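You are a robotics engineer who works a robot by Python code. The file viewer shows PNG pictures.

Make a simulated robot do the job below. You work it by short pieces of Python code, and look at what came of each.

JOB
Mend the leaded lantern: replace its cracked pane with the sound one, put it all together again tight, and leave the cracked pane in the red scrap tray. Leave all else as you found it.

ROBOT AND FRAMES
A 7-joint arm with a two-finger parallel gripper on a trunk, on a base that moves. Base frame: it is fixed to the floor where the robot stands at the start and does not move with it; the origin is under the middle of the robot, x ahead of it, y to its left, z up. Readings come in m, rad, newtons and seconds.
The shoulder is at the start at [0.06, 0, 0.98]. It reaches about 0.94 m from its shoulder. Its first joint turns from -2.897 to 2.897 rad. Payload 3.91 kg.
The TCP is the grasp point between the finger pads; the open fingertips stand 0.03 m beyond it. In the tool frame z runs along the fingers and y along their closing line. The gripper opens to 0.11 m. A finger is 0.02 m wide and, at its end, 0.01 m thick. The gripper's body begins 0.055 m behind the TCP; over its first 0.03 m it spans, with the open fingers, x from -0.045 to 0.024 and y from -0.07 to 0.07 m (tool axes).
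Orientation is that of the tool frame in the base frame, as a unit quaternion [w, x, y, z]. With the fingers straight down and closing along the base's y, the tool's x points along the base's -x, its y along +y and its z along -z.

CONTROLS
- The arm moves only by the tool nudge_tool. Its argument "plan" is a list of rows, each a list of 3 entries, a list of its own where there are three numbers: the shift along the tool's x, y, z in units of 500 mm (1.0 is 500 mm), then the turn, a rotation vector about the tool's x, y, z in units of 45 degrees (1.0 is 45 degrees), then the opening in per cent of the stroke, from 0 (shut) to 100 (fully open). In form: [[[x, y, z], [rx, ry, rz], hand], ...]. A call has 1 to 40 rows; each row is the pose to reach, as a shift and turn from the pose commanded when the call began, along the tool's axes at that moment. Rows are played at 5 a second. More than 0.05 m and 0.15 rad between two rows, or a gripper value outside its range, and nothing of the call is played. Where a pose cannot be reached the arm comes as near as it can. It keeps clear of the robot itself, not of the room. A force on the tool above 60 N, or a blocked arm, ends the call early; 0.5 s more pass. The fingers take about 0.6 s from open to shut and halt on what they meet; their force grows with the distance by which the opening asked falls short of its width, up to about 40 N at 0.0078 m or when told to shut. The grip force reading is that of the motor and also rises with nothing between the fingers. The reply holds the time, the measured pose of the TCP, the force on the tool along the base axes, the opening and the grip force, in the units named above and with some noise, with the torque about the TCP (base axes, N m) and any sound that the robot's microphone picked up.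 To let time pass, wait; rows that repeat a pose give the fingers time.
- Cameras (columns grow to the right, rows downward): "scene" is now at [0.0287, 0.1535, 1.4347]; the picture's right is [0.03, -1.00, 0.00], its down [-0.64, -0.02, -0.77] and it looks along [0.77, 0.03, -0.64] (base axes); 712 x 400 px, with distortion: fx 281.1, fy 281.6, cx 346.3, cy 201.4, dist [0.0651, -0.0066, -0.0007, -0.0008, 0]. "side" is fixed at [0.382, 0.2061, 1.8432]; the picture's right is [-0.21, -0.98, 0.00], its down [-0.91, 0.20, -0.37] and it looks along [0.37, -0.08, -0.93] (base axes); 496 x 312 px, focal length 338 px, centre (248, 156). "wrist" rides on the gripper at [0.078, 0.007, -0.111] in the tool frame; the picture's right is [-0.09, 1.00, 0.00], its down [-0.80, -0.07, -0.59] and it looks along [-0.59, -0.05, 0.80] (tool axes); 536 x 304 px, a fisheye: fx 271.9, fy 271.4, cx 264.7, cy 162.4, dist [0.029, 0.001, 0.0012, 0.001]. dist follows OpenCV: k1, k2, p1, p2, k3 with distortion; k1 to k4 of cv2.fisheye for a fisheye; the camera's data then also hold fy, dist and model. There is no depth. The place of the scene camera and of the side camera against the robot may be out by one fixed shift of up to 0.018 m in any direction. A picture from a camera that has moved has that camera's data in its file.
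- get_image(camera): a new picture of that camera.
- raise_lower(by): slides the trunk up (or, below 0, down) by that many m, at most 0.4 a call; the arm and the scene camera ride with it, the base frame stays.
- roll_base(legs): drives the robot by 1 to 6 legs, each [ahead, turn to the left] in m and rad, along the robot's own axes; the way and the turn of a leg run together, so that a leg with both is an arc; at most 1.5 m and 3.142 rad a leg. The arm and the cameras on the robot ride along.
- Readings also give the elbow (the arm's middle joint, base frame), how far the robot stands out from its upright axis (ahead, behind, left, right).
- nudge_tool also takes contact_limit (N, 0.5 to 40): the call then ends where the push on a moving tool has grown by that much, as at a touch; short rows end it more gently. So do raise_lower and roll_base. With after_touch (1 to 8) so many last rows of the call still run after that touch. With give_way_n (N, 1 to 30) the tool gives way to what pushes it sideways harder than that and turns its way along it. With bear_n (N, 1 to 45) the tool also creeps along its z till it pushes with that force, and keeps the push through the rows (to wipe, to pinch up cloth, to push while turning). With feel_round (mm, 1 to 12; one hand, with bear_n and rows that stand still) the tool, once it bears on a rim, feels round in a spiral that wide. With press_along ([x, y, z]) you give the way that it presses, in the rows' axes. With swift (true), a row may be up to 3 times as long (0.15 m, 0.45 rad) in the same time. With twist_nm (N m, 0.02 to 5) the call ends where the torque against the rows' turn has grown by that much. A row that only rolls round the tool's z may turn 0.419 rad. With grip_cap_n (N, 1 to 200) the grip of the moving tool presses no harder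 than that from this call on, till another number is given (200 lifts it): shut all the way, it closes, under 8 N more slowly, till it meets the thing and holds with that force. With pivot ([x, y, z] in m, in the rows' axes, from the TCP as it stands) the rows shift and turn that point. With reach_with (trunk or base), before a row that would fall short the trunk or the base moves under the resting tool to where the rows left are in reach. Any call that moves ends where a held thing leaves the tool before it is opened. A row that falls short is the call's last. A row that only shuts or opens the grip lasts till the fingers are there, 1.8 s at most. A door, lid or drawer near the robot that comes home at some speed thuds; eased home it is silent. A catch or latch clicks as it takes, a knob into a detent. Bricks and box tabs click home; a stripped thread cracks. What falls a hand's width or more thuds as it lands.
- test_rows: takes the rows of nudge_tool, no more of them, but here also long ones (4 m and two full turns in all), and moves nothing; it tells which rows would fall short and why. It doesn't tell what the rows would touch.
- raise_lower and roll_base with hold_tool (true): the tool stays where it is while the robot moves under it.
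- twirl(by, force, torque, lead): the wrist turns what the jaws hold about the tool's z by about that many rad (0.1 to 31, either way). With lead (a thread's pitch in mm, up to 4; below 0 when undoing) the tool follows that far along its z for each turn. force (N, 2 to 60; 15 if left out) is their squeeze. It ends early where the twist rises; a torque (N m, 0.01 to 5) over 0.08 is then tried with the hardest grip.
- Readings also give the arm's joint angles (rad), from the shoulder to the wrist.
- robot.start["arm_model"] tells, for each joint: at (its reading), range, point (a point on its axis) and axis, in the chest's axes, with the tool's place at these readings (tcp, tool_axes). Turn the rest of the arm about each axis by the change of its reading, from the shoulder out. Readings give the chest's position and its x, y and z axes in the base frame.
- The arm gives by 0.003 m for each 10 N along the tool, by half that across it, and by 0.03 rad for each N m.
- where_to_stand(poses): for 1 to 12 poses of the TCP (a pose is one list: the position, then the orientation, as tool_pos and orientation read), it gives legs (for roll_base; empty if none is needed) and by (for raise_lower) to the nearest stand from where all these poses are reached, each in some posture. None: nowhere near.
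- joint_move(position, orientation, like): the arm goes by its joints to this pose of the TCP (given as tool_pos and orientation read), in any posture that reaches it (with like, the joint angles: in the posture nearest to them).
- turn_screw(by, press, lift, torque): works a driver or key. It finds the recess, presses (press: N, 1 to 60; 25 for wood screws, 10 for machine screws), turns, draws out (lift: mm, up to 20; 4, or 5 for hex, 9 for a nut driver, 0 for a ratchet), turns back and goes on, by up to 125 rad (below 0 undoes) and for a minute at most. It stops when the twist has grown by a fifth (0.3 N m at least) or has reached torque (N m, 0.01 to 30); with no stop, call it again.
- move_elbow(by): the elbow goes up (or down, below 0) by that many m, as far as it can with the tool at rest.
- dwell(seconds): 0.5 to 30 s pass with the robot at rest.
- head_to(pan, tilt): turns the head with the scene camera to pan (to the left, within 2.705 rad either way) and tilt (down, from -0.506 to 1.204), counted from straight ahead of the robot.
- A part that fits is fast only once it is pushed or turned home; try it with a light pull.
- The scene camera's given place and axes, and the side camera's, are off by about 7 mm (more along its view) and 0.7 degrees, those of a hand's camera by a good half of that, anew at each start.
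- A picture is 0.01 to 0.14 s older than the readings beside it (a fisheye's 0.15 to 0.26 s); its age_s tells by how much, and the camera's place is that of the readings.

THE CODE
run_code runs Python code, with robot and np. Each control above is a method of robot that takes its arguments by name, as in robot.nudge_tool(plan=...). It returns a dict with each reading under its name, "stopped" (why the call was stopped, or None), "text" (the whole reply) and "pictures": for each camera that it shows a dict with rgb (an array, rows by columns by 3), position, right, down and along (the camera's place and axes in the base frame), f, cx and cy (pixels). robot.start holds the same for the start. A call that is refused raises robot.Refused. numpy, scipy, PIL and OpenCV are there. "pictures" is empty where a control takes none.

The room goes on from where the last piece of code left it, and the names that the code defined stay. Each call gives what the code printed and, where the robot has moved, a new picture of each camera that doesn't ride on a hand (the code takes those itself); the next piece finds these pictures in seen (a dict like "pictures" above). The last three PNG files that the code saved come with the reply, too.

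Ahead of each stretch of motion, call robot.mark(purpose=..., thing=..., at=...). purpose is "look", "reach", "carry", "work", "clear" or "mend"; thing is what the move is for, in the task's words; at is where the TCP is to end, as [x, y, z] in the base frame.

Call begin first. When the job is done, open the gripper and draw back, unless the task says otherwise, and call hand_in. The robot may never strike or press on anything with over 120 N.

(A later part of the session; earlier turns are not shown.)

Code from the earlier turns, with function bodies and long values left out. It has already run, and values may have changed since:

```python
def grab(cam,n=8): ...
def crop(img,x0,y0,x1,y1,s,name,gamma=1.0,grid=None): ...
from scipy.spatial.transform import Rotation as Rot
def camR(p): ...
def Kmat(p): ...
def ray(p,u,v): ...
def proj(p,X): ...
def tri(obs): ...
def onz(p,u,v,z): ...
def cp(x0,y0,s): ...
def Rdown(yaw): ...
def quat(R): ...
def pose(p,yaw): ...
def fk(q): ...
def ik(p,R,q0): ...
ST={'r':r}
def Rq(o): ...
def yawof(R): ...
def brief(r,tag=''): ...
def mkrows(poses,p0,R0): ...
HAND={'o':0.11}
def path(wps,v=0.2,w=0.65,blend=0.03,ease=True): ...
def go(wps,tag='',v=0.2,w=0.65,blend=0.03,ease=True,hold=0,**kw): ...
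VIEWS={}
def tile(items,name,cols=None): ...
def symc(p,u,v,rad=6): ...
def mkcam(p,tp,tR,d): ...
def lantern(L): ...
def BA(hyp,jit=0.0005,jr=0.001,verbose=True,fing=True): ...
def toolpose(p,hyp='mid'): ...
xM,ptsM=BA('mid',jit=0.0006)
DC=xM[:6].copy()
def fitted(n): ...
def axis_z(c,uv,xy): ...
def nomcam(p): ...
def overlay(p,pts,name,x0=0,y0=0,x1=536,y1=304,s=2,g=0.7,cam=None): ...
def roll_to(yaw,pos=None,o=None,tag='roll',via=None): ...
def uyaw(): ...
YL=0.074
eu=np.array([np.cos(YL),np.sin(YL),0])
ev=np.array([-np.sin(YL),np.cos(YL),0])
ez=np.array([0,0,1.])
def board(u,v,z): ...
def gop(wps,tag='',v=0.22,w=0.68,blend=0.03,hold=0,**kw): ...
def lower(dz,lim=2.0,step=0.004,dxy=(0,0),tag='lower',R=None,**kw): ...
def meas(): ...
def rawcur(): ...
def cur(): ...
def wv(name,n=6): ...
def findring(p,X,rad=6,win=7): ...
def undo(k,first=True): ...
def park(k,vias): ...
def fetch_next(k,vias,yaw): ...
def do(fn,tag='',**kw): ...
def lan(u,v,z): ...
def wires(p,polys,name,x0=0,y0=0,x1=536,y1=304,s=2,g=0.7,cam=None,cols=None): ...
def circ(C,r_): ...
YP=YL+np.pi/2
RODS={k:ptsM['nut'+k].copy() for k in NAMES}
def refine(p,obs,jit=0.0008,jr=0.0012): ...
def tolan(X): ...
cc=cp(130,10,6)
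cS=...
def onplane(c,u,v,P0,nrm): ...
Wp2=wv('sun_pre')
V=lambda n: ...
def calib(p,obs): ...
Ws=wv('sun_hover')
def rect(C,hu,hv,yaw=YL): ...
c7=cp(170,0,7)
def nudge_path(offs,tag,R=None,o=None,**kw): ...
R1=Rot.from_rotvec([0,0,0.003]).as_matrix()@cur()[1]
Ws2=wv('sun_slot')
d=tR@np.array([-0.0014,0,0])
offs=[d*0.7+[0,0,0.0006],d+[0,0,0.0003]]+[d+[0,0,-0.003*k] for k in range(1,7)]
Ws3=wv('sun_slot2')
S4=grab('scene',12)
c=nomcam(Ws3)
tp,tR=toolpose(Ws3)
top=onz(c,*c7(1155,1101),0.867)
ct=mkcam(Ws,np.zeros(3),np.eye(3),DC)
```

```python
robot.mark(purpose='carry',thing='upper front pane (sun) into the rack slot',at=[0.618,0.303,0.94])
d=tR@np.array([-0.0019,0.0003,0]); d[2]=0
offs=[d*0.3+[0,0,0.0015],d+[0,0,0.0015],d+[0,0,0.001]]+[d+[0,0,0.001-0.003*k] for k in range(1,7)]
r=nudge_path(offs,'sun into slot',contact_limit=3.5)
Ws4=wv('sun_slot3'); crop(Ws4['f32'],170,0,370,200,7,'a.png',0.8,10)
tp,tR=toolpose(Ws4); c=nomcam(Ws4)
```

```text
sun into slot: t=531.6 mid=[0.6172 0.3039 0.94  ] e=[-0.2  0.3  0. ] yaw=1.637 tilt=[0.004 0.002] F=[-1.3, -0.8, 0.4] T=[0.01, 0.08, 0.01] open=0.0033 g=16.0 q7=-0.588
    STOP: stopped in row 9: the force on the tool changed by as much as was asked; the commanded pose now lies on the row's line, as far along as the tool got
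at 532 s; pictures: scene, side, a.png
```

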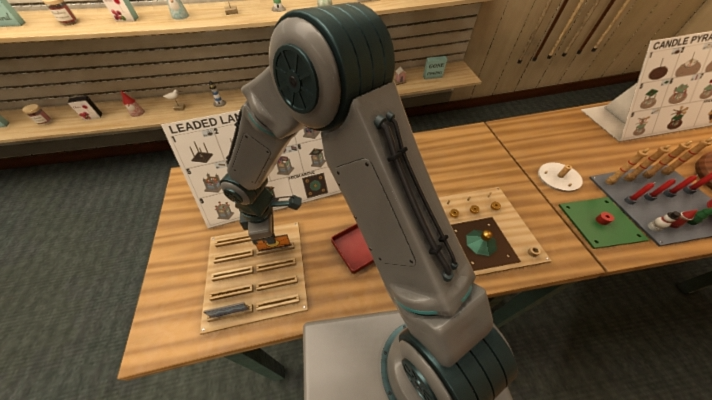

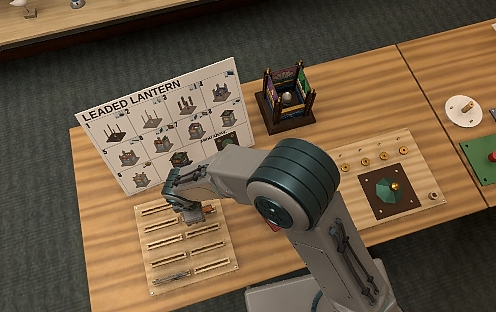

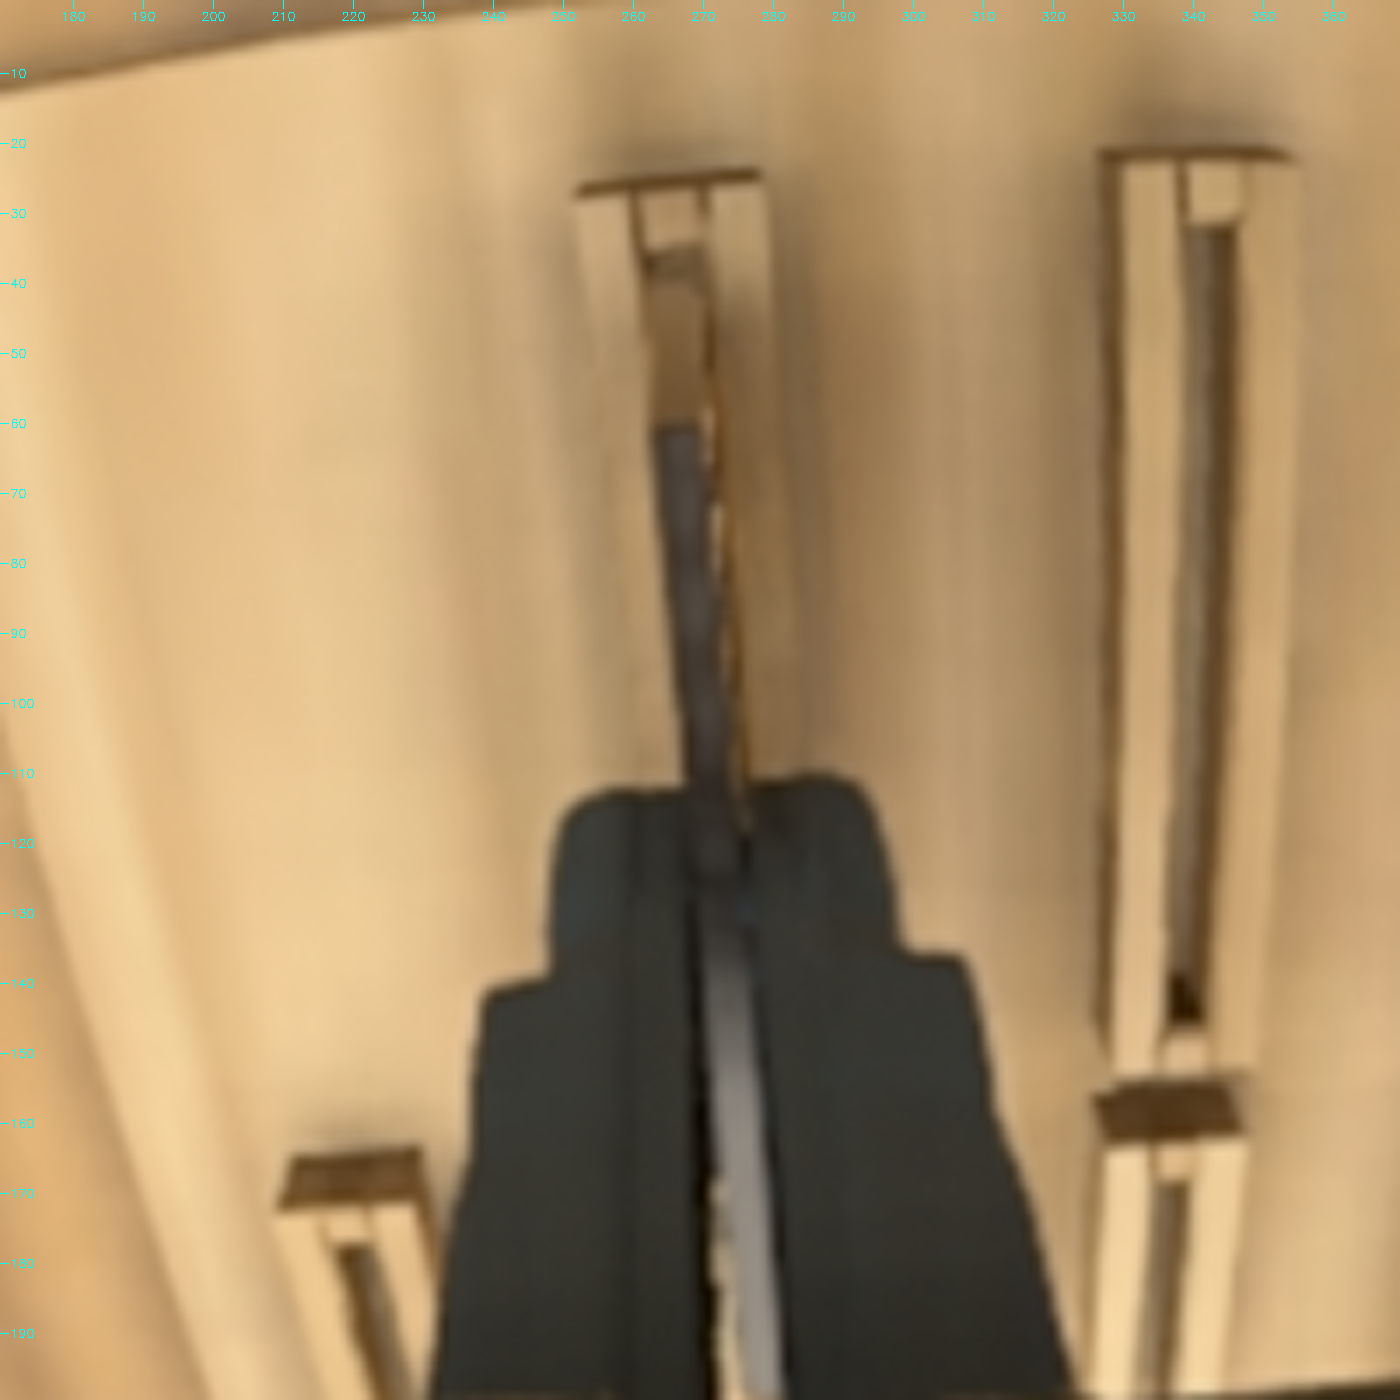

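```python
SUN_REST=meas(); SUN_REST_CMD=cur(); p0,_=cur()
robot.mark(purpose='clear',thing='upper front pane (sun) in the rack',at=[float(p0[0]),float(p0[1]),0.99])
r=do(robot.nudge_tool,'open',plan=[[[0,0,0],[0,0,0],0.022/0.11*100]]*2); HAND['o']=0.022
Wr=wv('sun_released')
robot.mark(purpose='reach',thing='brass bar over the cracked pane',at=[*map(float,lan(-0.0497,-0.008,0.959))])
r=gop([(p0+[0,0,0.055],None,None),([0.72,0.07,1.075],YP,0.026),(lan(-0.056,-0.008,1.08),YP,0.026),(lan(-0.0497,-0.008,1.04),YP,0.026),(lan(-0.0497,-0.008,0.978),YP,0.026)],'over came',v=0.17,blend=0.02,hold=2)
Wc=wv('came_over'); overlay(Wc,RODS,'a.png',150,0,370,210,6,0.55)
crop(Wr['f32'],200,0,340,210,5,'b.png',0.8,10)
```

```text
open: t=532.3 mid=[0.6181 0.3046 0.9397] e=[ 0.8  0.9 -0.2] yaw=1.637 tilt=[0.003 0.001] F=[0.04, 0.01, 0.22] T=[-0.01, -0.02, 0.01] open=0.0222 g=0.1 q7=-0.59
over came: t=537.0 mid=[ 0.8569 -0.0431  0.9762] e=[-0.1  0.6 -1.8] yaw=1.644 tilt=[ 0.    -0.002] F=[0.02, -0.05, 0.3] T=[-0.03, 0.02, -0.01] open=0.0252 g=0.1 q7=-1.522
at 537 s; pictures: scene, side, a.png, b.png
```

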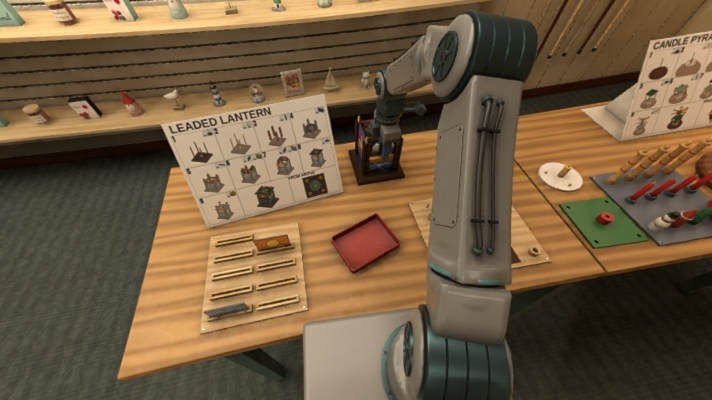

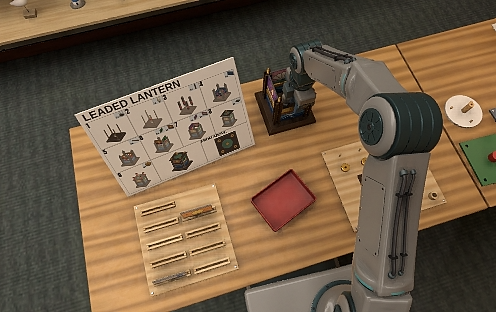

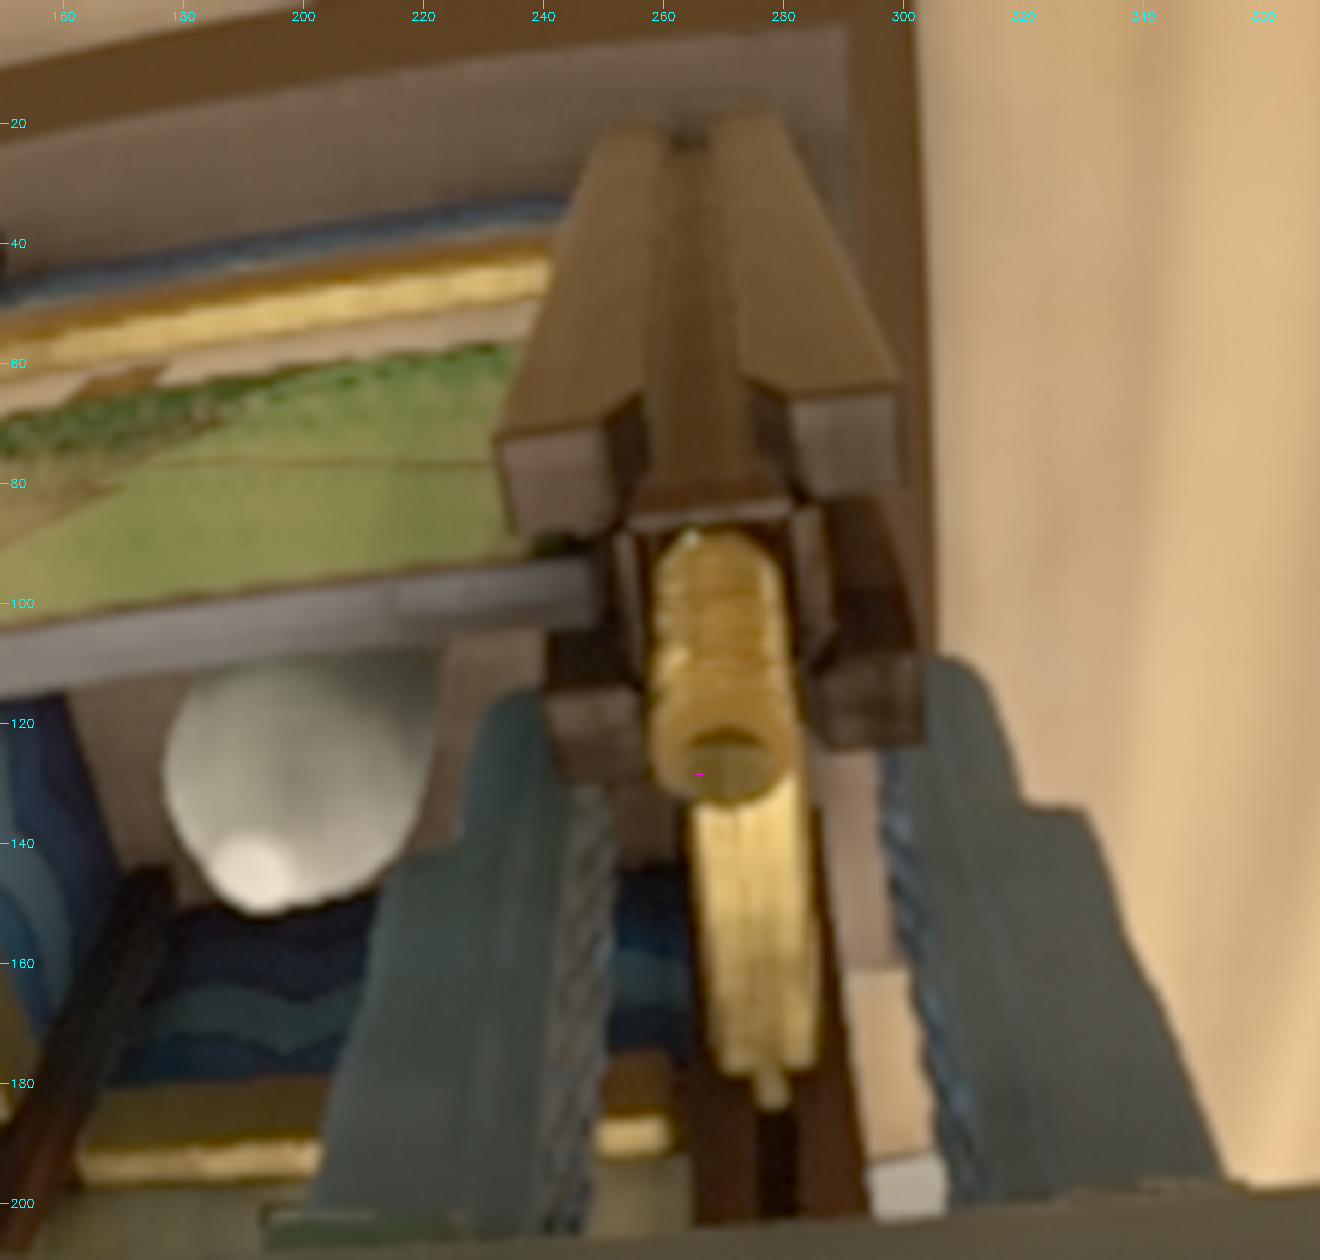

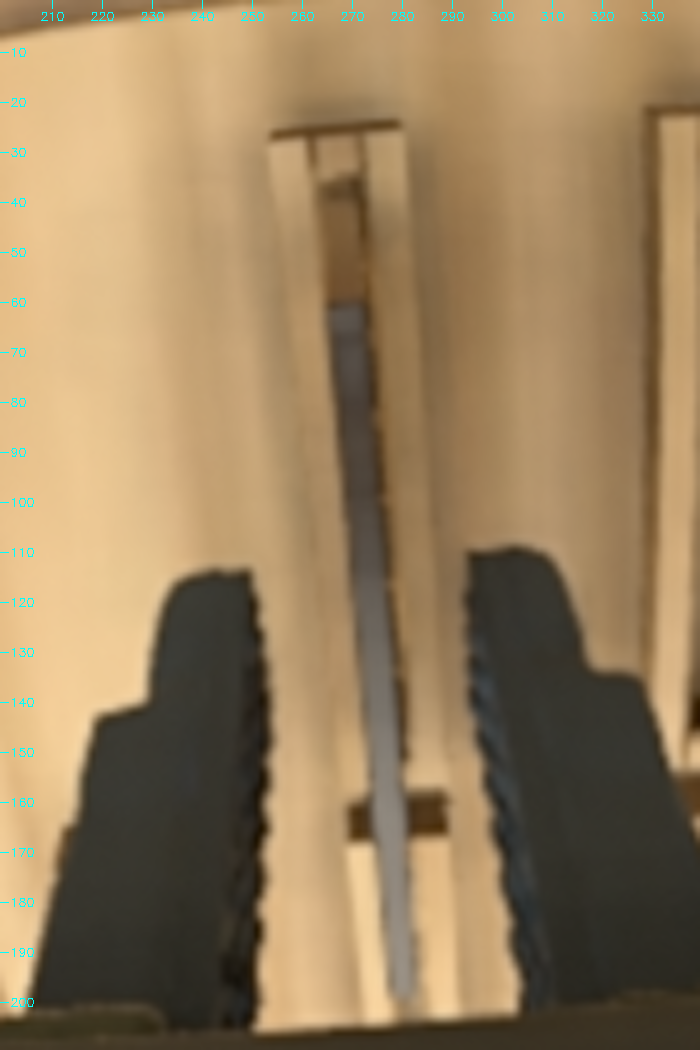

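```python
c6=cp(150,0,6); c60=cp(130,0,6)
cC,tpC,tRC=refine(Wc,[(RODS['FR'],c6(725,765))])
cP2,_,_=refine(Wp2,[(RODS['FR'],c60(797,352))])
print('tool',tolan(tpC))
X,e=tri([(cS,*cc(870,598)),(cP2,*c60(852,818)),(cC,*c6(768,1073))]); print('came far end top',tolan(X),e)
for z in(0.938,0.941,0.944):
    print(z,[(tolan(onz(cC,*c6(*q),z))*1000).round(1) for q in((718,1070),(815,1066),(773,1107),(694,830),(808,830))])
# right-hand bar, outer face seen from above
for n,q in [('bottom',(400,258)),('top edge',(400,276)),('top inner',(400,318)),('floor',(400,222))]:
    print(n,[(tolan(onplane(cC,*c6(*q),lan(0,vv,0),ev))*1000).round(1) for vv in(-0.052,-0.0555)])
for n,q in [('bottom',(630,1050)),('top edge',(630,1118)),('top inner',(630,1155)),('floor',(630,872))]:
    print('left',n,[(tolan(onplane(cC,*c6(*q),lan(0,vv,0),ev))*1000).round(1) for vv in(0.044,0.0475)])
crop(Wc['f32'],250,125,300,205,14,'a.png',0.9,10)
```

```text
refine [ 1.06  0.3   0.15 -0.05  0.12  0.1 ] res [-0.05  0.02]
refine [ 0.59 -0.35 -0.08  0.01  0.01  0.06] res [-0.04 -0.03]
tool [-0.0487 -0.0072  0.9763]
came far end top [-0.049   0.0358  0.9418] [0.6, 0.7, 0.2]
0.938 [array([-43.2,  38.1, 938. ]), array([-54.4,  38.6, 938. ]), array([-49.2,  44.4, 938. ]), array([-43.4,   5.6, 938. ]), array([-55.2,   6.7, 938. ])]
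0.941 [array([-43.3,  35.6, 941. ]), array([-54.4,  36.1, 941. ]), array([-49.2,  41.8, 941. ]), array([-43.5,   3.8, 941. ]), array([-55.2,   4.8, 941. ])]
0.944 [array([-43.5,  33.2, 944. ]), array([-54.3,  33.6, 944. ]), array([-49.3,  39.2, 944. ]), array([-43.7,   2. , 944. ]), array([-55.1,   3. , 944. ])]
bottom [array([-17.8, -52. , 911.3]), array([-21.7, -55.5, 931.7])]
top edge [array([-19.6, -52. , 921.9]), array([-23.3, -55.5, 941.1])]
top inner [array([-23. , -52. , 942.5]), array([-26.3, -55.5, 959.2])]
floor [array([-13.5, -52. , 885.4]), array([-17.9, -55.5, 908.8])]
left bottom [array([-31.9,  44. , 925.6]), array([-31.3,  47.5, 921.2])]
left top edge [array([-32.2,  44. , 938.6]), array([-31.7,  47.5, 934.5])]
left top inner [array([-32.4,  44. , 945.1]), array([-31.9,  47.5, 941.2])]
left floor [array([-30.6,  44. , 884. ]), array([-30. ,  47.5, 878.4])]
at 537 s; pictures: a.png
```

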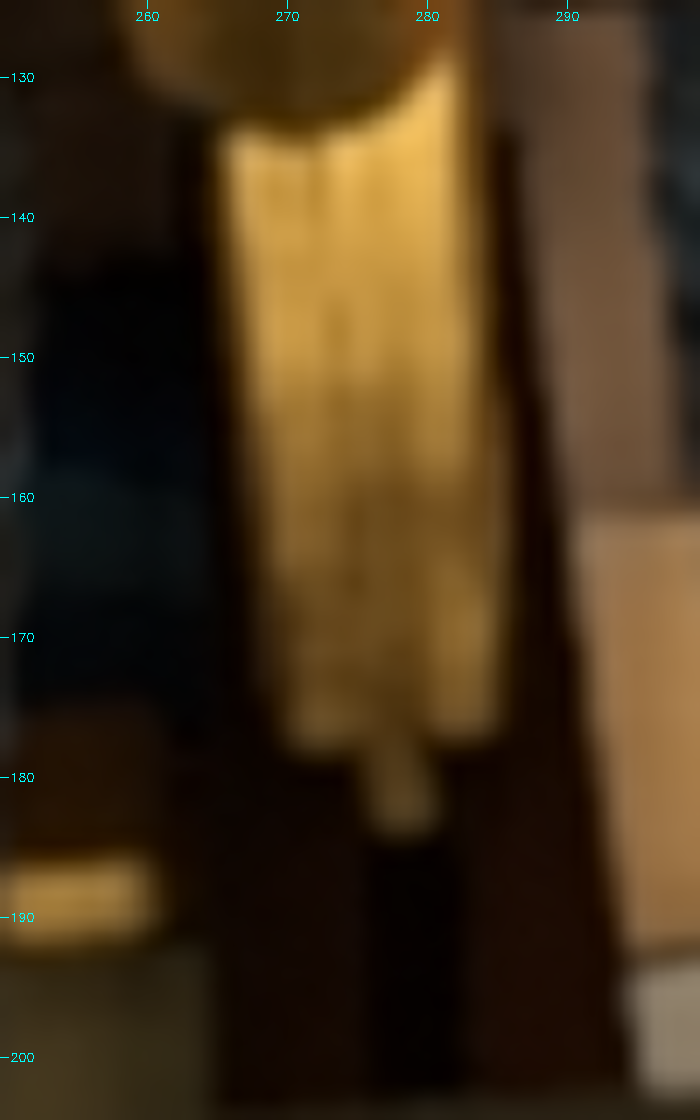

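```python
d=-0.0005*eu; dz=0.960-tpC[2]
r=nudge_path([d*min(1,k/2)+[0,0,dz*k/4] for k in range(1,5)],'round came',contact_limit=4.0)
assert not r['stopped']
r=do(robot.nudge_tool,'pinch came',plan=[[[0,0,0],[0,0,0],0]]*3,grip_cap_n=18); HAND['o']=0
Wc2=wv('came_grip'); CAME_IN=meas(); CAME_CMD=cur()
overlay(Wc2,RODS,'a.png',180,0,340,210,6,0.55)
print(tolan(CAME_IN[0]))
assert 0.008<r['opening']<0.015
robot.mark(purpose='carry',thing='brass bar to the parts board',at=[0.583,-0.147,0.89])
p0,R0=cur()
r=go([(p0+[0,0,0.095],R0,0)],'lift came',v=0.045,hold=2)
Wc3=wv('came_lifted'); overlay(Wc3,RODS,'b.png',130,0,370,210,6,0.6)
```

```text
round came: t=538.2 mid=[ 0.8571 -0.0421  0.9611] e=[0.6 1.4 0.1] yaw=1.645 tilt=[-0.001 -0.002] F=[-0.1, 0.5, -0.1] T=[0.0, 0.05, 0.01] open=0.0252 g=0.1 q7=-1.517
pinch came: t=539.8 mid=[ 0.8567 -0.0423  0.961 ] e=[ 0.   0.7 -0. ] yaw=1.651 tilt=[-0.003 -0.002] F=[-0.27, 0.16, 0.07] T=[-0.02, 0.0, -0.02] open=0.0111 g=17.6 q7=-1.522
[-0.0499 -0.0066  0.961 ]
lift came: t=542.9 mid=[ 0.8584 -0.0427  1.0567] e=[1.7 0.  0.7] yaw=1.651 tilt=[-0.002 -0.002] F=[0.69, -0.05, -0.22] T=[-0.02, -0.03, 0.0] open=0.0111 g=17.9 q7=-1.553
at 543 s; pictures: scene, side, a.png, b.png
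```

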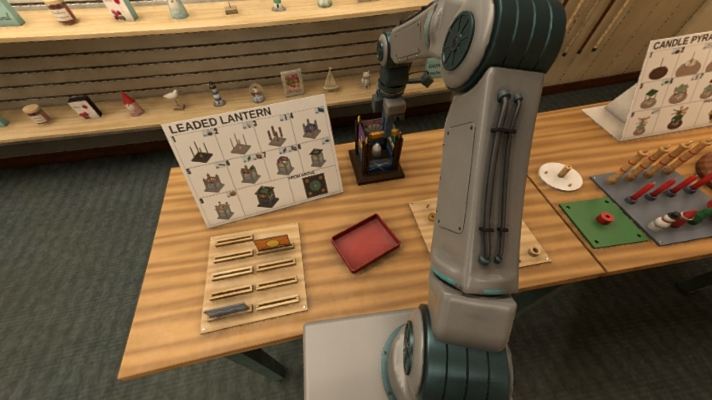

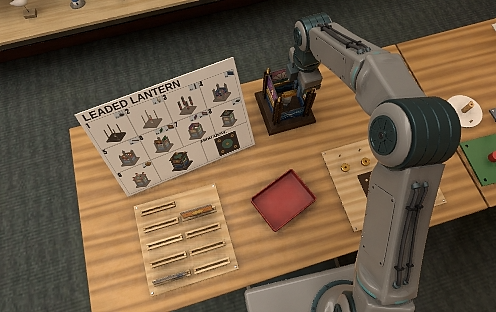

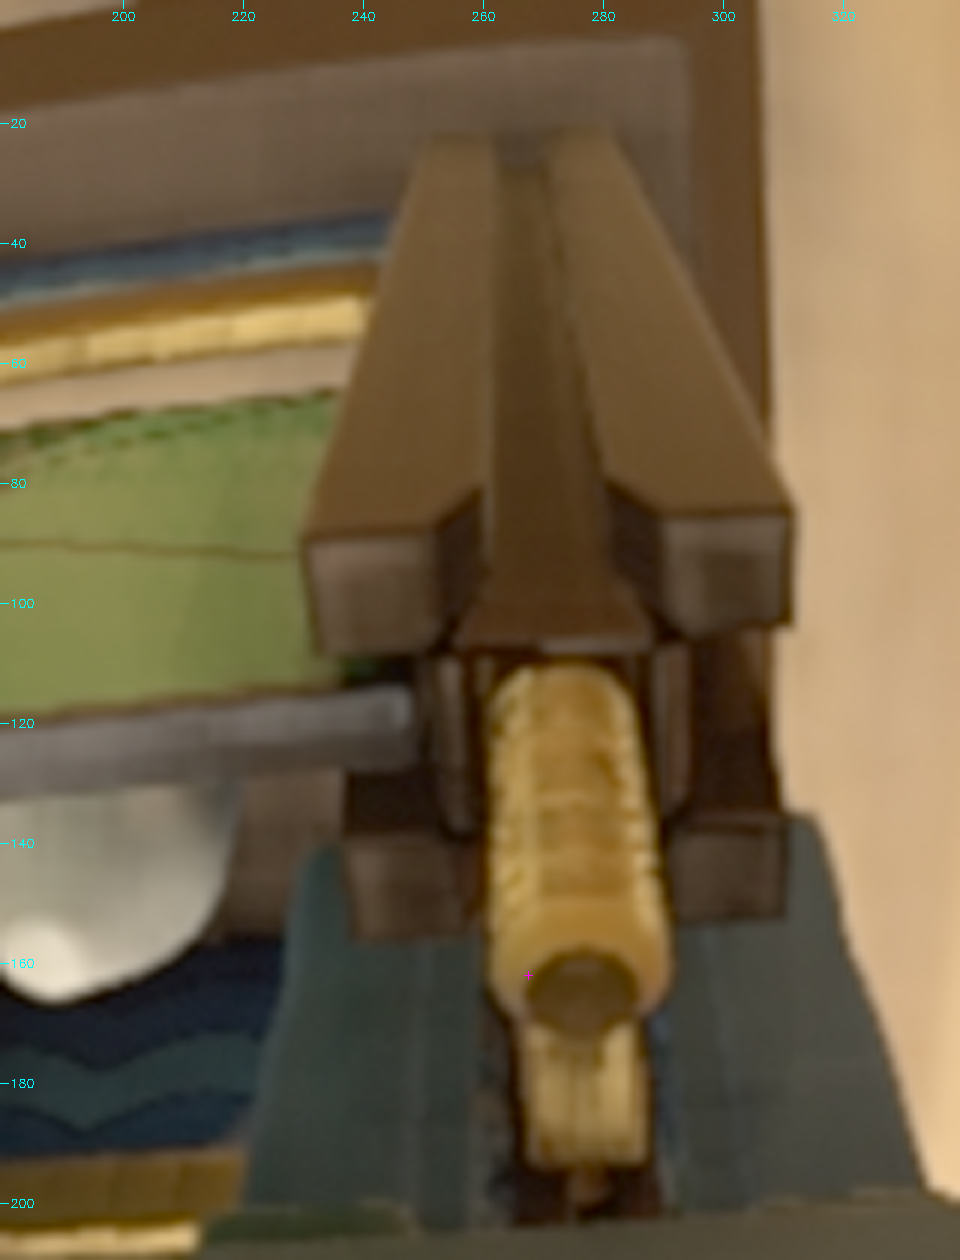

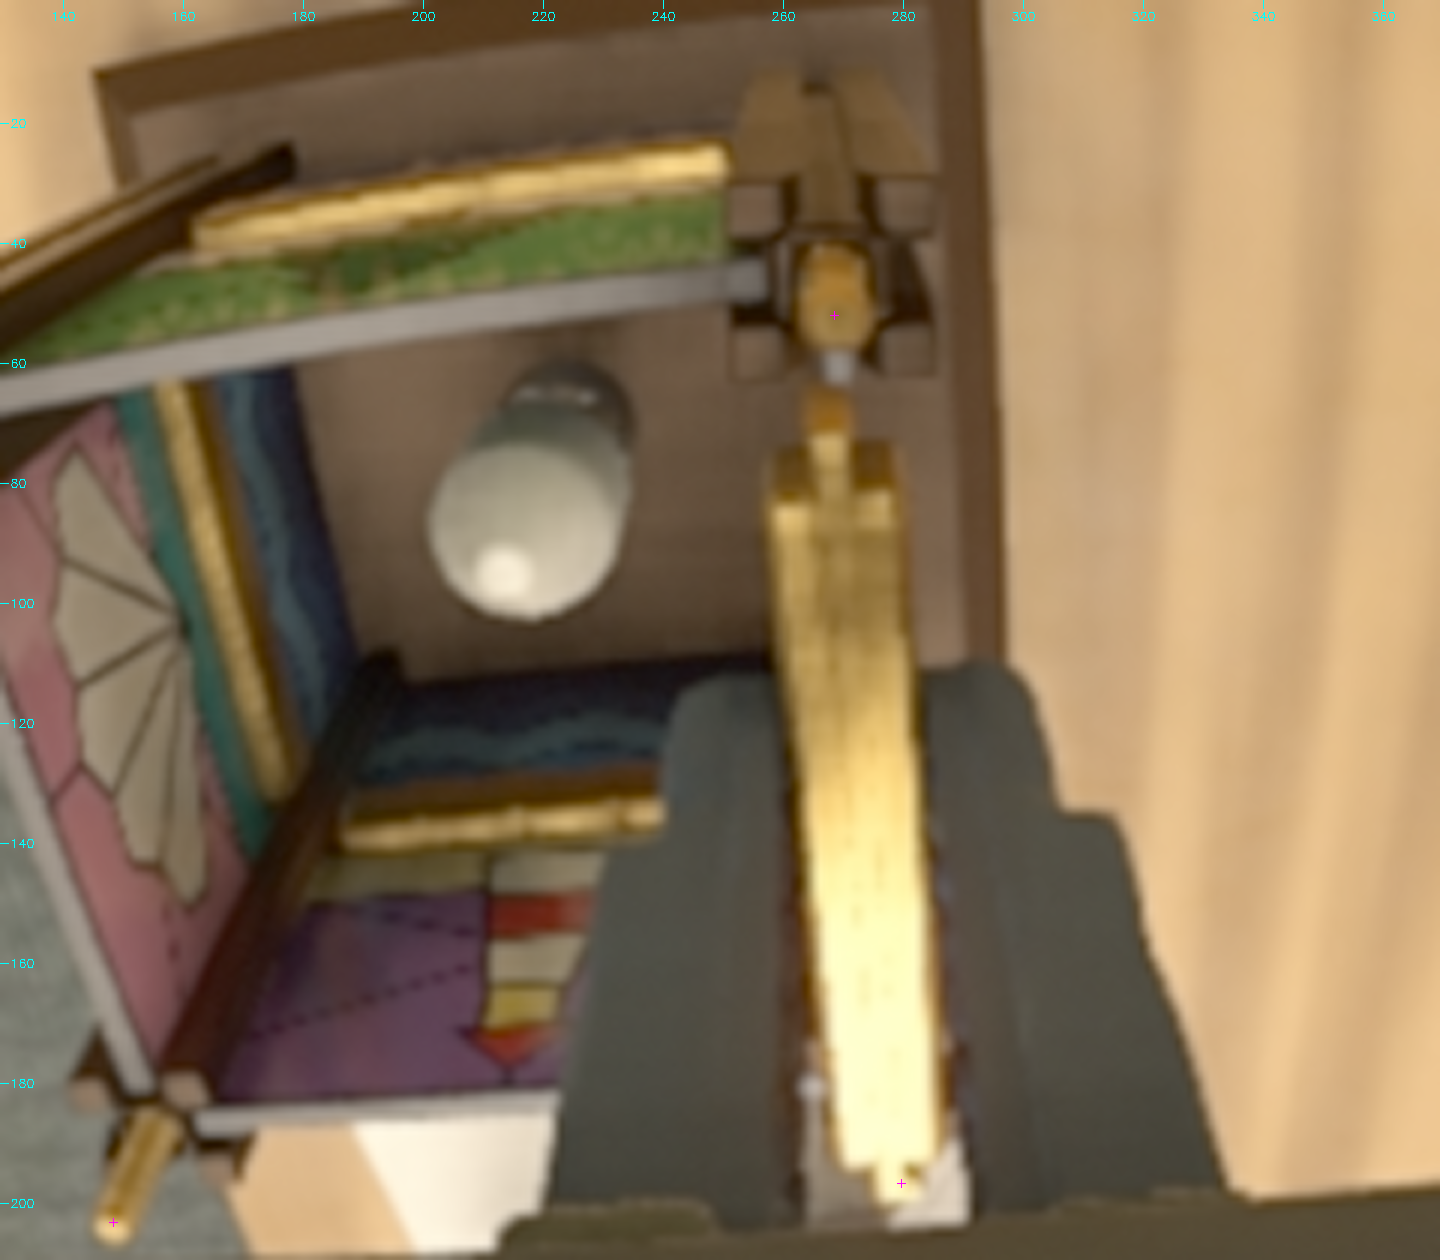

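```python
p0,_=cur(); tgt=board(-0.148,-0.026,0.902)
r=gop([(p0+[-0.02,0,0.015],None,0),([0.76,-0.07,1.06],1.25,0),(tgt+[0,0,0.05],0.2,0),(tgt,YL,0)],'carry came',v=0.2,blend=0.02)
assert not r['stopped']
r=lower(0.022,lim=2.0,tag='set came'); CAME_REST=meas(); CAME_REST_CMD=cur()
Wn=wv('came_down'); overlay(Wn,ptsM,'a.png')
```

```text
carry came: t=546.3 mid=[ 0.5756 -0.1477  0.9007] e=[ 1.   1.1 -1.3] yaw=0.075 tilt=[-0.002  0.002] F=[0.1, 0.4, 0.3] T=[-0.01, -0.03, 0.0] open=0.0111 g=17.4 q7=-0.613
set came: t=547.7 mid=[ 0.5753 -0.148   0.8924] e=[0.3 0.4 0. ] yaw=0.076 tilt=[-0.002 -0.   ] F=[-1.3, -1.0, 0.5] T=[0.03, -0.05, 0.0] open=0.0111 g=17.5 q7=-0.616
    STOP: stopped in row 5: the force on the tool changed by as much as was asked; the commanded pose now lies on the row's line, as far along as the tool got
at 548 s; pictures: scene, side, a.png
```

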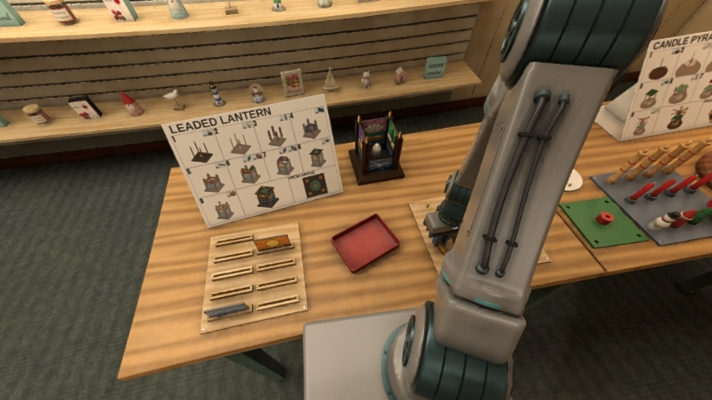

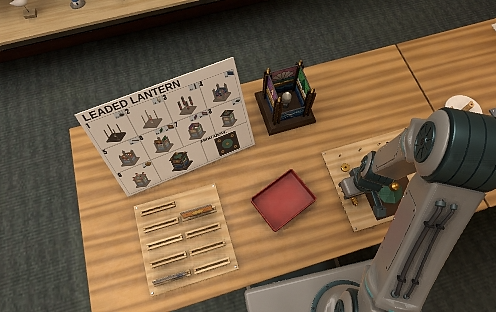

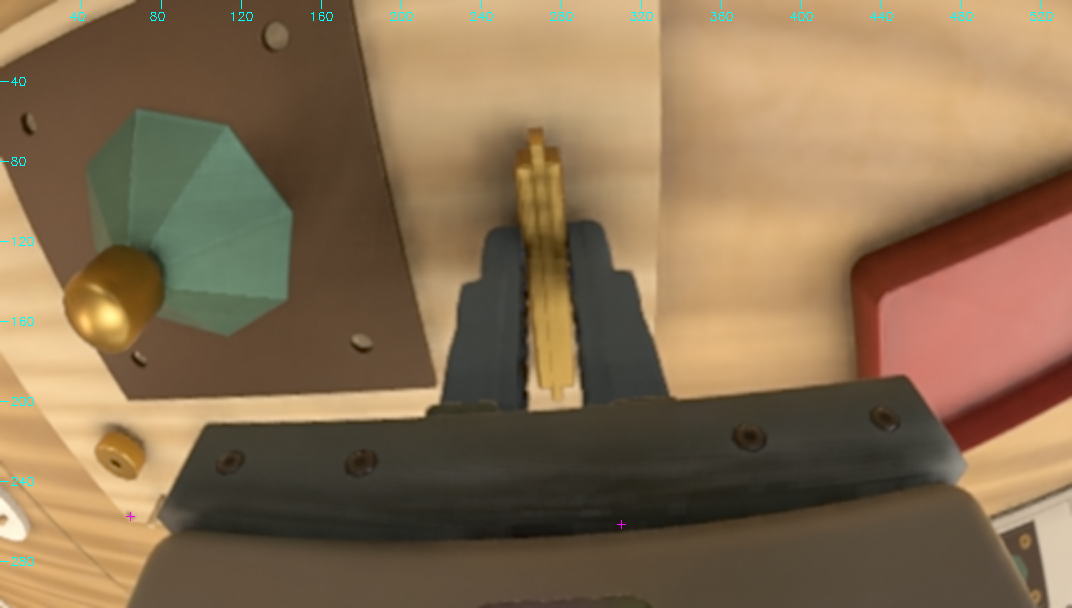

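```python
p0,_=cur()
robot.mark(purpose='clear',thing='brass bar on the parts board',at=[float(p0[0]),float(p0[1]),0.94])
r=do(robot.nudge_tool,'open',plan=[[[0,0,0],[0,0,0],0.026/0.11*100]]*2); HAND['o']=0.026
wv('came_released'); CAME_REST2=meas()
robot.mark(purpose='reach',thing='cracked pane',at=[*map(float,lan(-0.0497,-0.0105,0.947))])
r=gop([(p0+[0,0,0.05],0.2,None),([0.73,-0.085,1.06],1.2,0.022),(lan(-0.058,-0.0105,1.08),YP,0.02),(lan(-0.05,-0.0105,1.04),YP,0.02),(lan(-0.05,-0.0105,0.974),YP,0.02)],'over cracked',v=0.17,blend=0.02,hold=2)
Wk5=wv('crack_over'); overlay(Wk5,RODS,'a.png',150,0,370,210,6,0.55)
print(tolan(meas()[0]))
```

```text
open: t=548.5 mid=[ 0.5753 -0.148   0.8923] e=[ 0.2  0.3 -0.1] yaw=0.076 tilt=[-0.002 -0.   ] F=[0.21, -0.27, -0.14] T=[0.04, -0.02, 0.03] open=0.0259 g=0.0 q7=-0.616
over cracked: t=553.0 mid=[ 0.8576 -0.0458  0.9723] e=[ 0.7  0.3 -1.7] yaw=1.643 tilt=[ 0.003 -0.002] F=[-0.21, 0.04, -0.13] T=[0.02, 0.02, 0.05] open=0.0203 g=0.1 q7=-1.511
[-0.0493 -0.0102  0.9723]
at 553 s; pictures: scene, side, a.png
```

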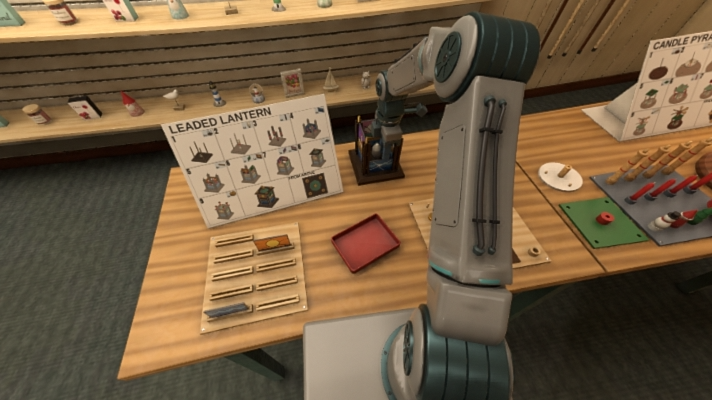

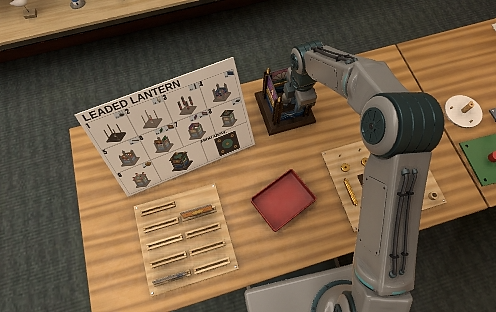

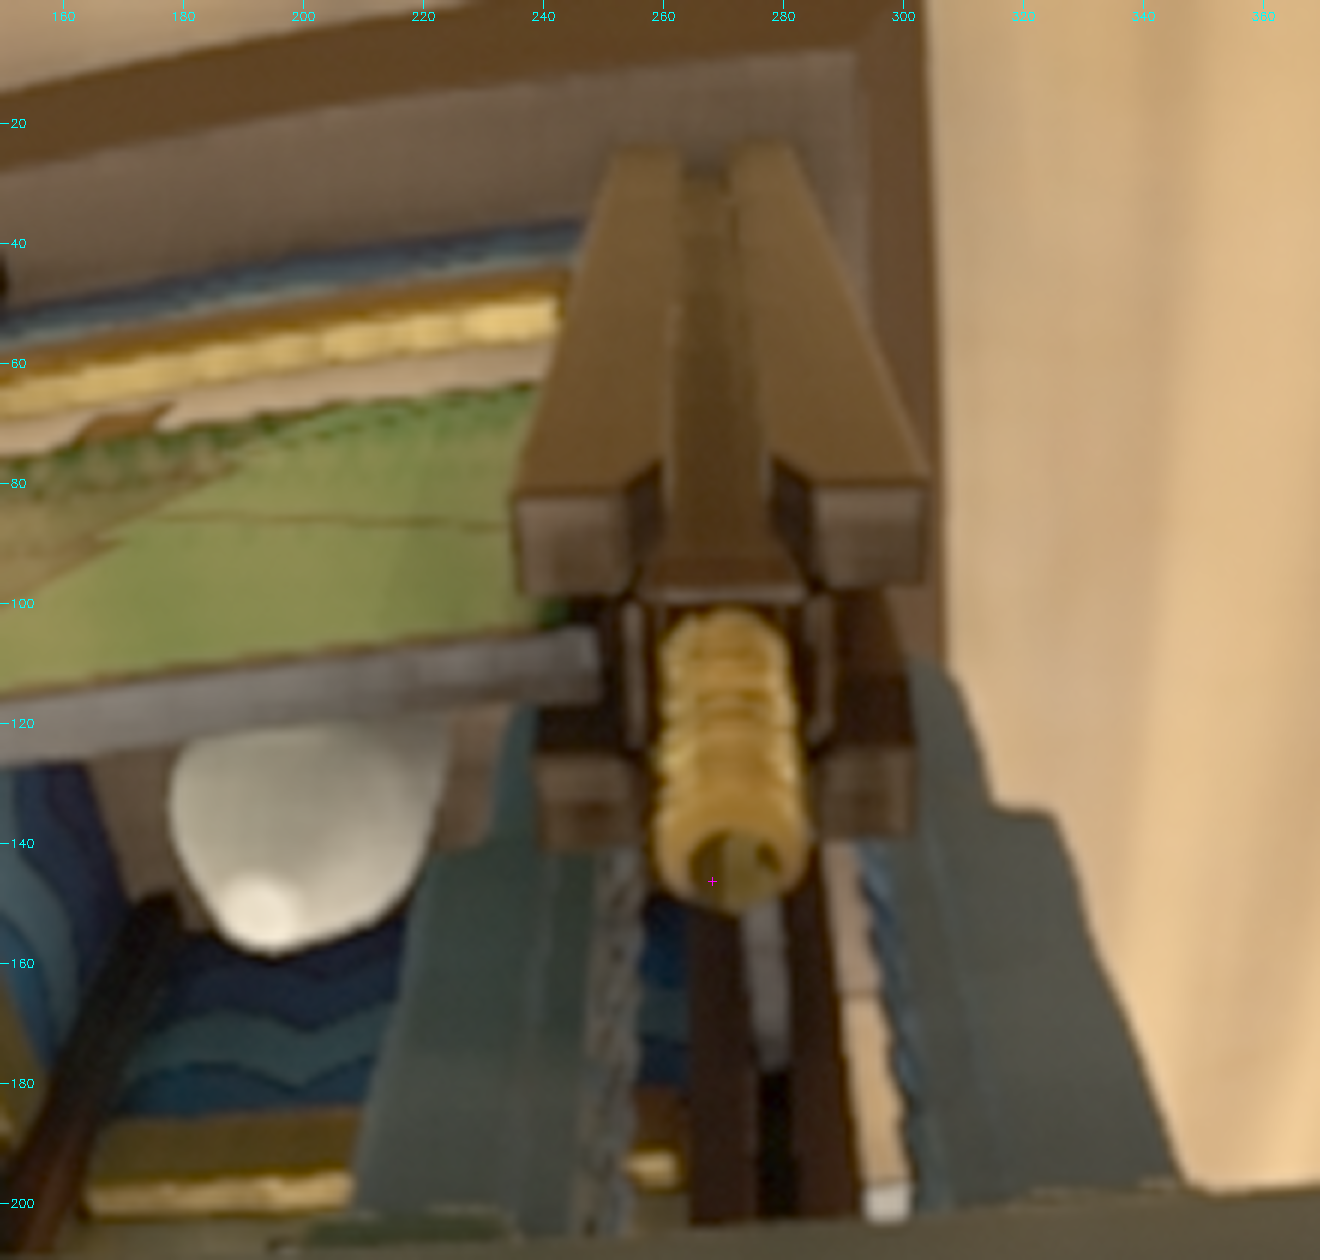

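```python
cK,tpK,tRK=refine(Wk5,[(RODS['FR'],c6(735,868))])
X=onplane(cK,*c6(772,1070),lan(0,0.0432,0),ev); print('pane far top',tolan(X),'tool',tolan(tpK))
ztop=X[2]; assert 0.92<ztop<0.935
zg=ztop-0.0105+0.03
d=(tolan(X)[0]-tolan(tpK)[0])*0.7*eu; dz=zg-tpK[2]; print(d,dz,zg)
r=nudge_path([d*min(1,k/2)+[0,0,dz*k/6] for k in range(1,7)],'round cracked',contact_limit=3.0)
print(tolan(meas()[0]))
assert not r['stopped']
r=do(robot.nudge_tool,'pinch cracked',plan=[[[0,0,0],[0,0,0],0]]*3,grip_cap_n=18); HAND['o']=0
Wk6=wv('crack_grip'); CRACK_IN=meas(); CRACK_CMD=cur(); print(tolan(CRACK_IN[0]))
overlay(Wk6,RODS,'a.png',150,0,370,210,6,0.55)
```

```text
refine [ 0.9   0.42  0.25 -0.07  0.11  0.08] res [-0.04  0.02]
pane far top [-0.0488  0.0432  0.9255] tool [-0.0483 -0.0099  0.9726]
[-0.0003 -0.     -0.    ] -0.027556938233429196 0.945015887725321
round cracked: t=554.7 mid=[ 0.8576 -0.0461  0.9454] e=[ 0.7 -0.1 -0.4] yaw=1.642 tilt=[ 0.003 -0.001] F=[0.3, 0.1, -0.7] T=[0.01, -0.01, 0.0] open=0.0203 g=0.1 q7=-1.506
[-0.0493 -0.0105  0.9454]
pinch cracked: t=556.4 mid=[ 0.8575 -0.0473  0.9466] e=[ 0.4 -1.2  0.9] yaw=1.643 tilt=[ 0.001 -0.003] F=[-0.35, -0.01, 0.28] T=[0.03, 0.01, 0.02] open=0.0033 g=17.2 q7=-1.504
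[-0.0495 -0.0117  0.9466]
at 556 s; pictures: scene, side, a.png
```

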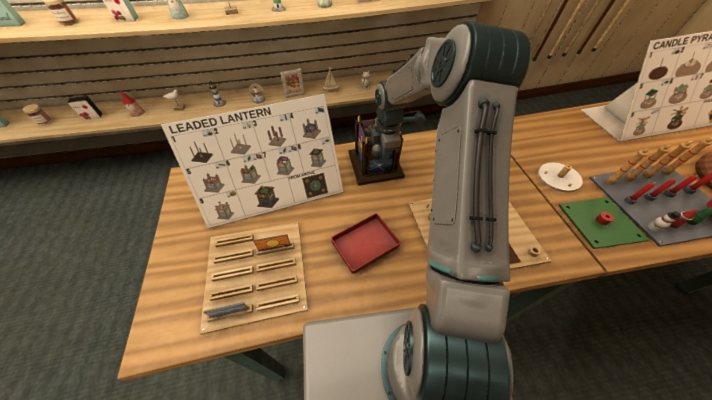

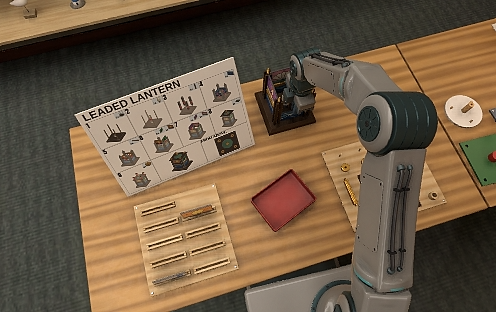

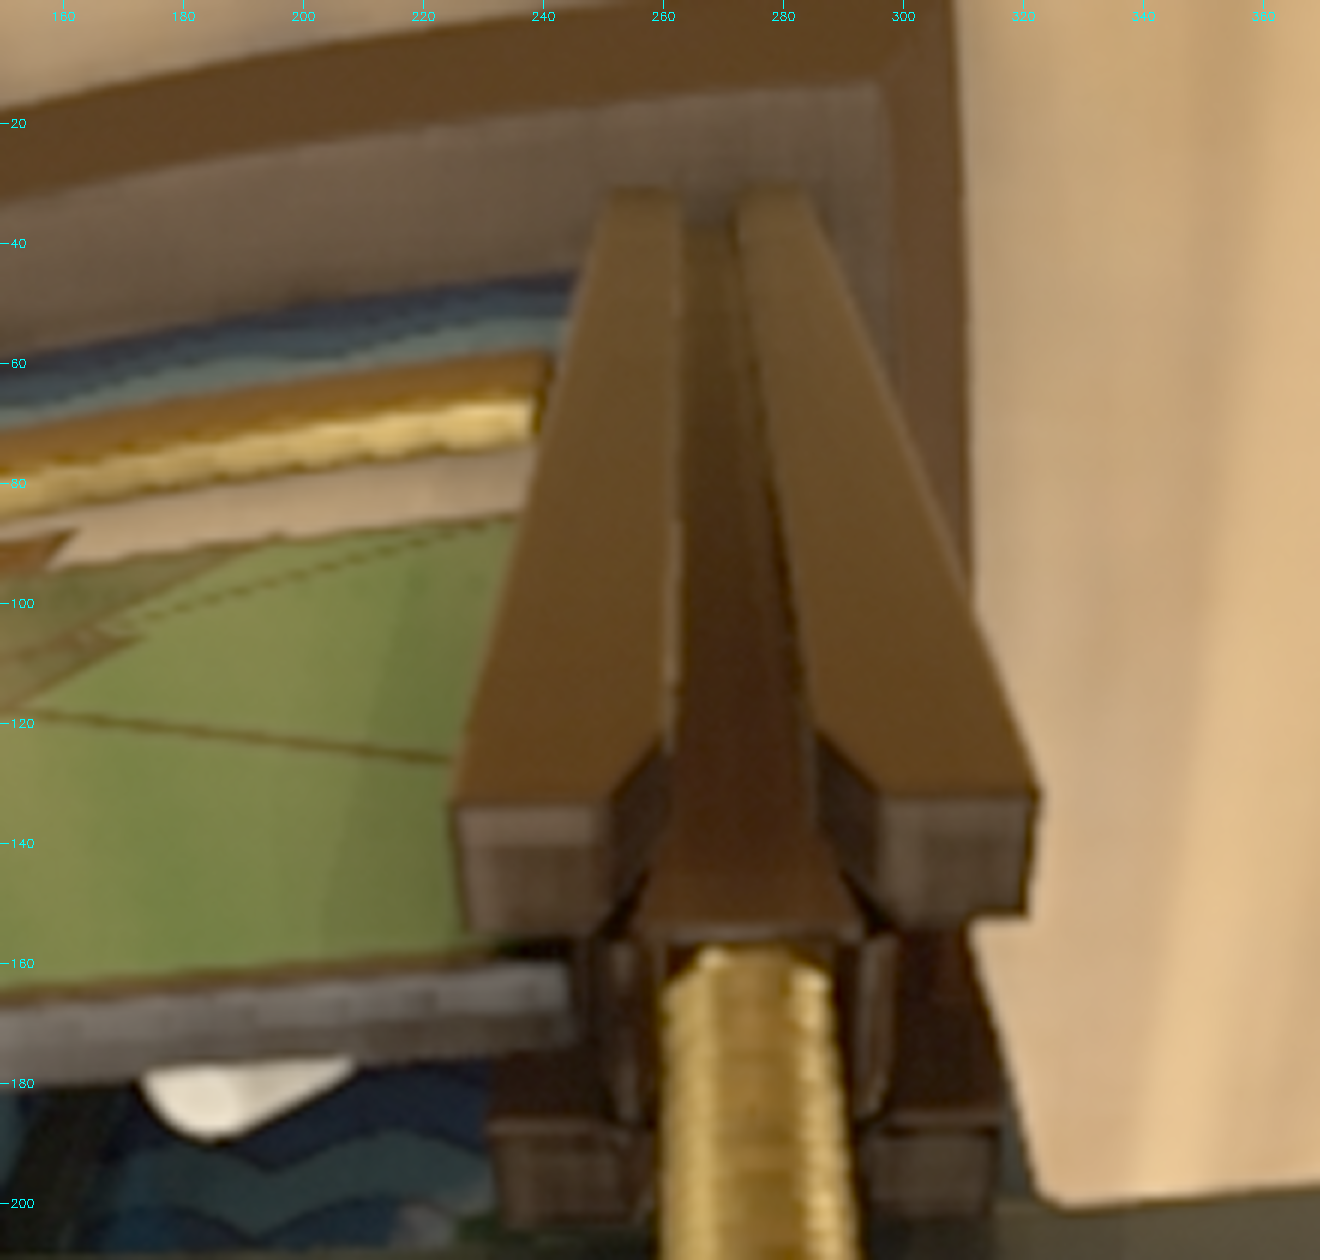

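```python
robot.mark(purpose='carry',thing='cracked pane to the red scrap tray',at=[0.62,0.04,0.905])
p0,R0=cur()
r=go([(p0+[0,0,0.15],R0,0)],'lift cracked',v=0.05,hold=2)
Wk7=wv('crack_lifted'); overlay(Wk7,RODS,'a.png',130,0,370,210,6,0.6)
S5=grab('scene',10); crop(S5['f32'],340,90,430,190,10,'b.png',0.7,10)
Ct=np.array([0.603,0.0535,0.853]); ta=np.array([0.42,-0.9075,0]); tb=np.array([0.9075,0.42,0])
th=np.radians(45); Rt=Rot.from_rotvec(np.cross(-ez,-ta)*th).as_matrix()@Rdown(0.4335)
print(Rt[:,2],Rt[:,0])
edge=Ct-0.035*ta; Ptray=edge-Rt@np.array([-0.0117,0,0.072]); print(Ptray)
p0,R0=cur()
print(robot.test_rows(plan=mkrows([(np.array([0.76,-0.02,1.10]),Rdown(1.3),0),(Ptray+[0,0,0.07],Rt,0),(Ptray,Rt,0),(Ptray-0.03*Rt[:,2],Rt,0)],p0,R0))['text'])
cw=nomcam(VIEWS['FL_top'])
wires(VIEWS['FL_top'],[rect(Ct+[0,0,0.02],0.0568,0.078,0.4335),rect(Ct,0.053,0.074,0.4335)],'c.png',50,80,210,220,6)
```

```text
lift cracked: t=560.3 mid=[ 0.8561 -0.0466  1.0948] e=[-1.2 -0.1 -1.2] yaw=1.642 tilt=[ 0.    -0.002] F=[-0.08, 0.4, -0.48] T=[0.02, -0.03, -0.04] open=0.0033 g=17.0 q7=-1.557
[-0.297   0.6417 -0.7071] [-0.9075 -0.42   -0.    ]
[0.5991 0.0341 0.9039]
every row is in reach
at 560 s; pictures: scene, side, a.png, b.png, c.png
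```

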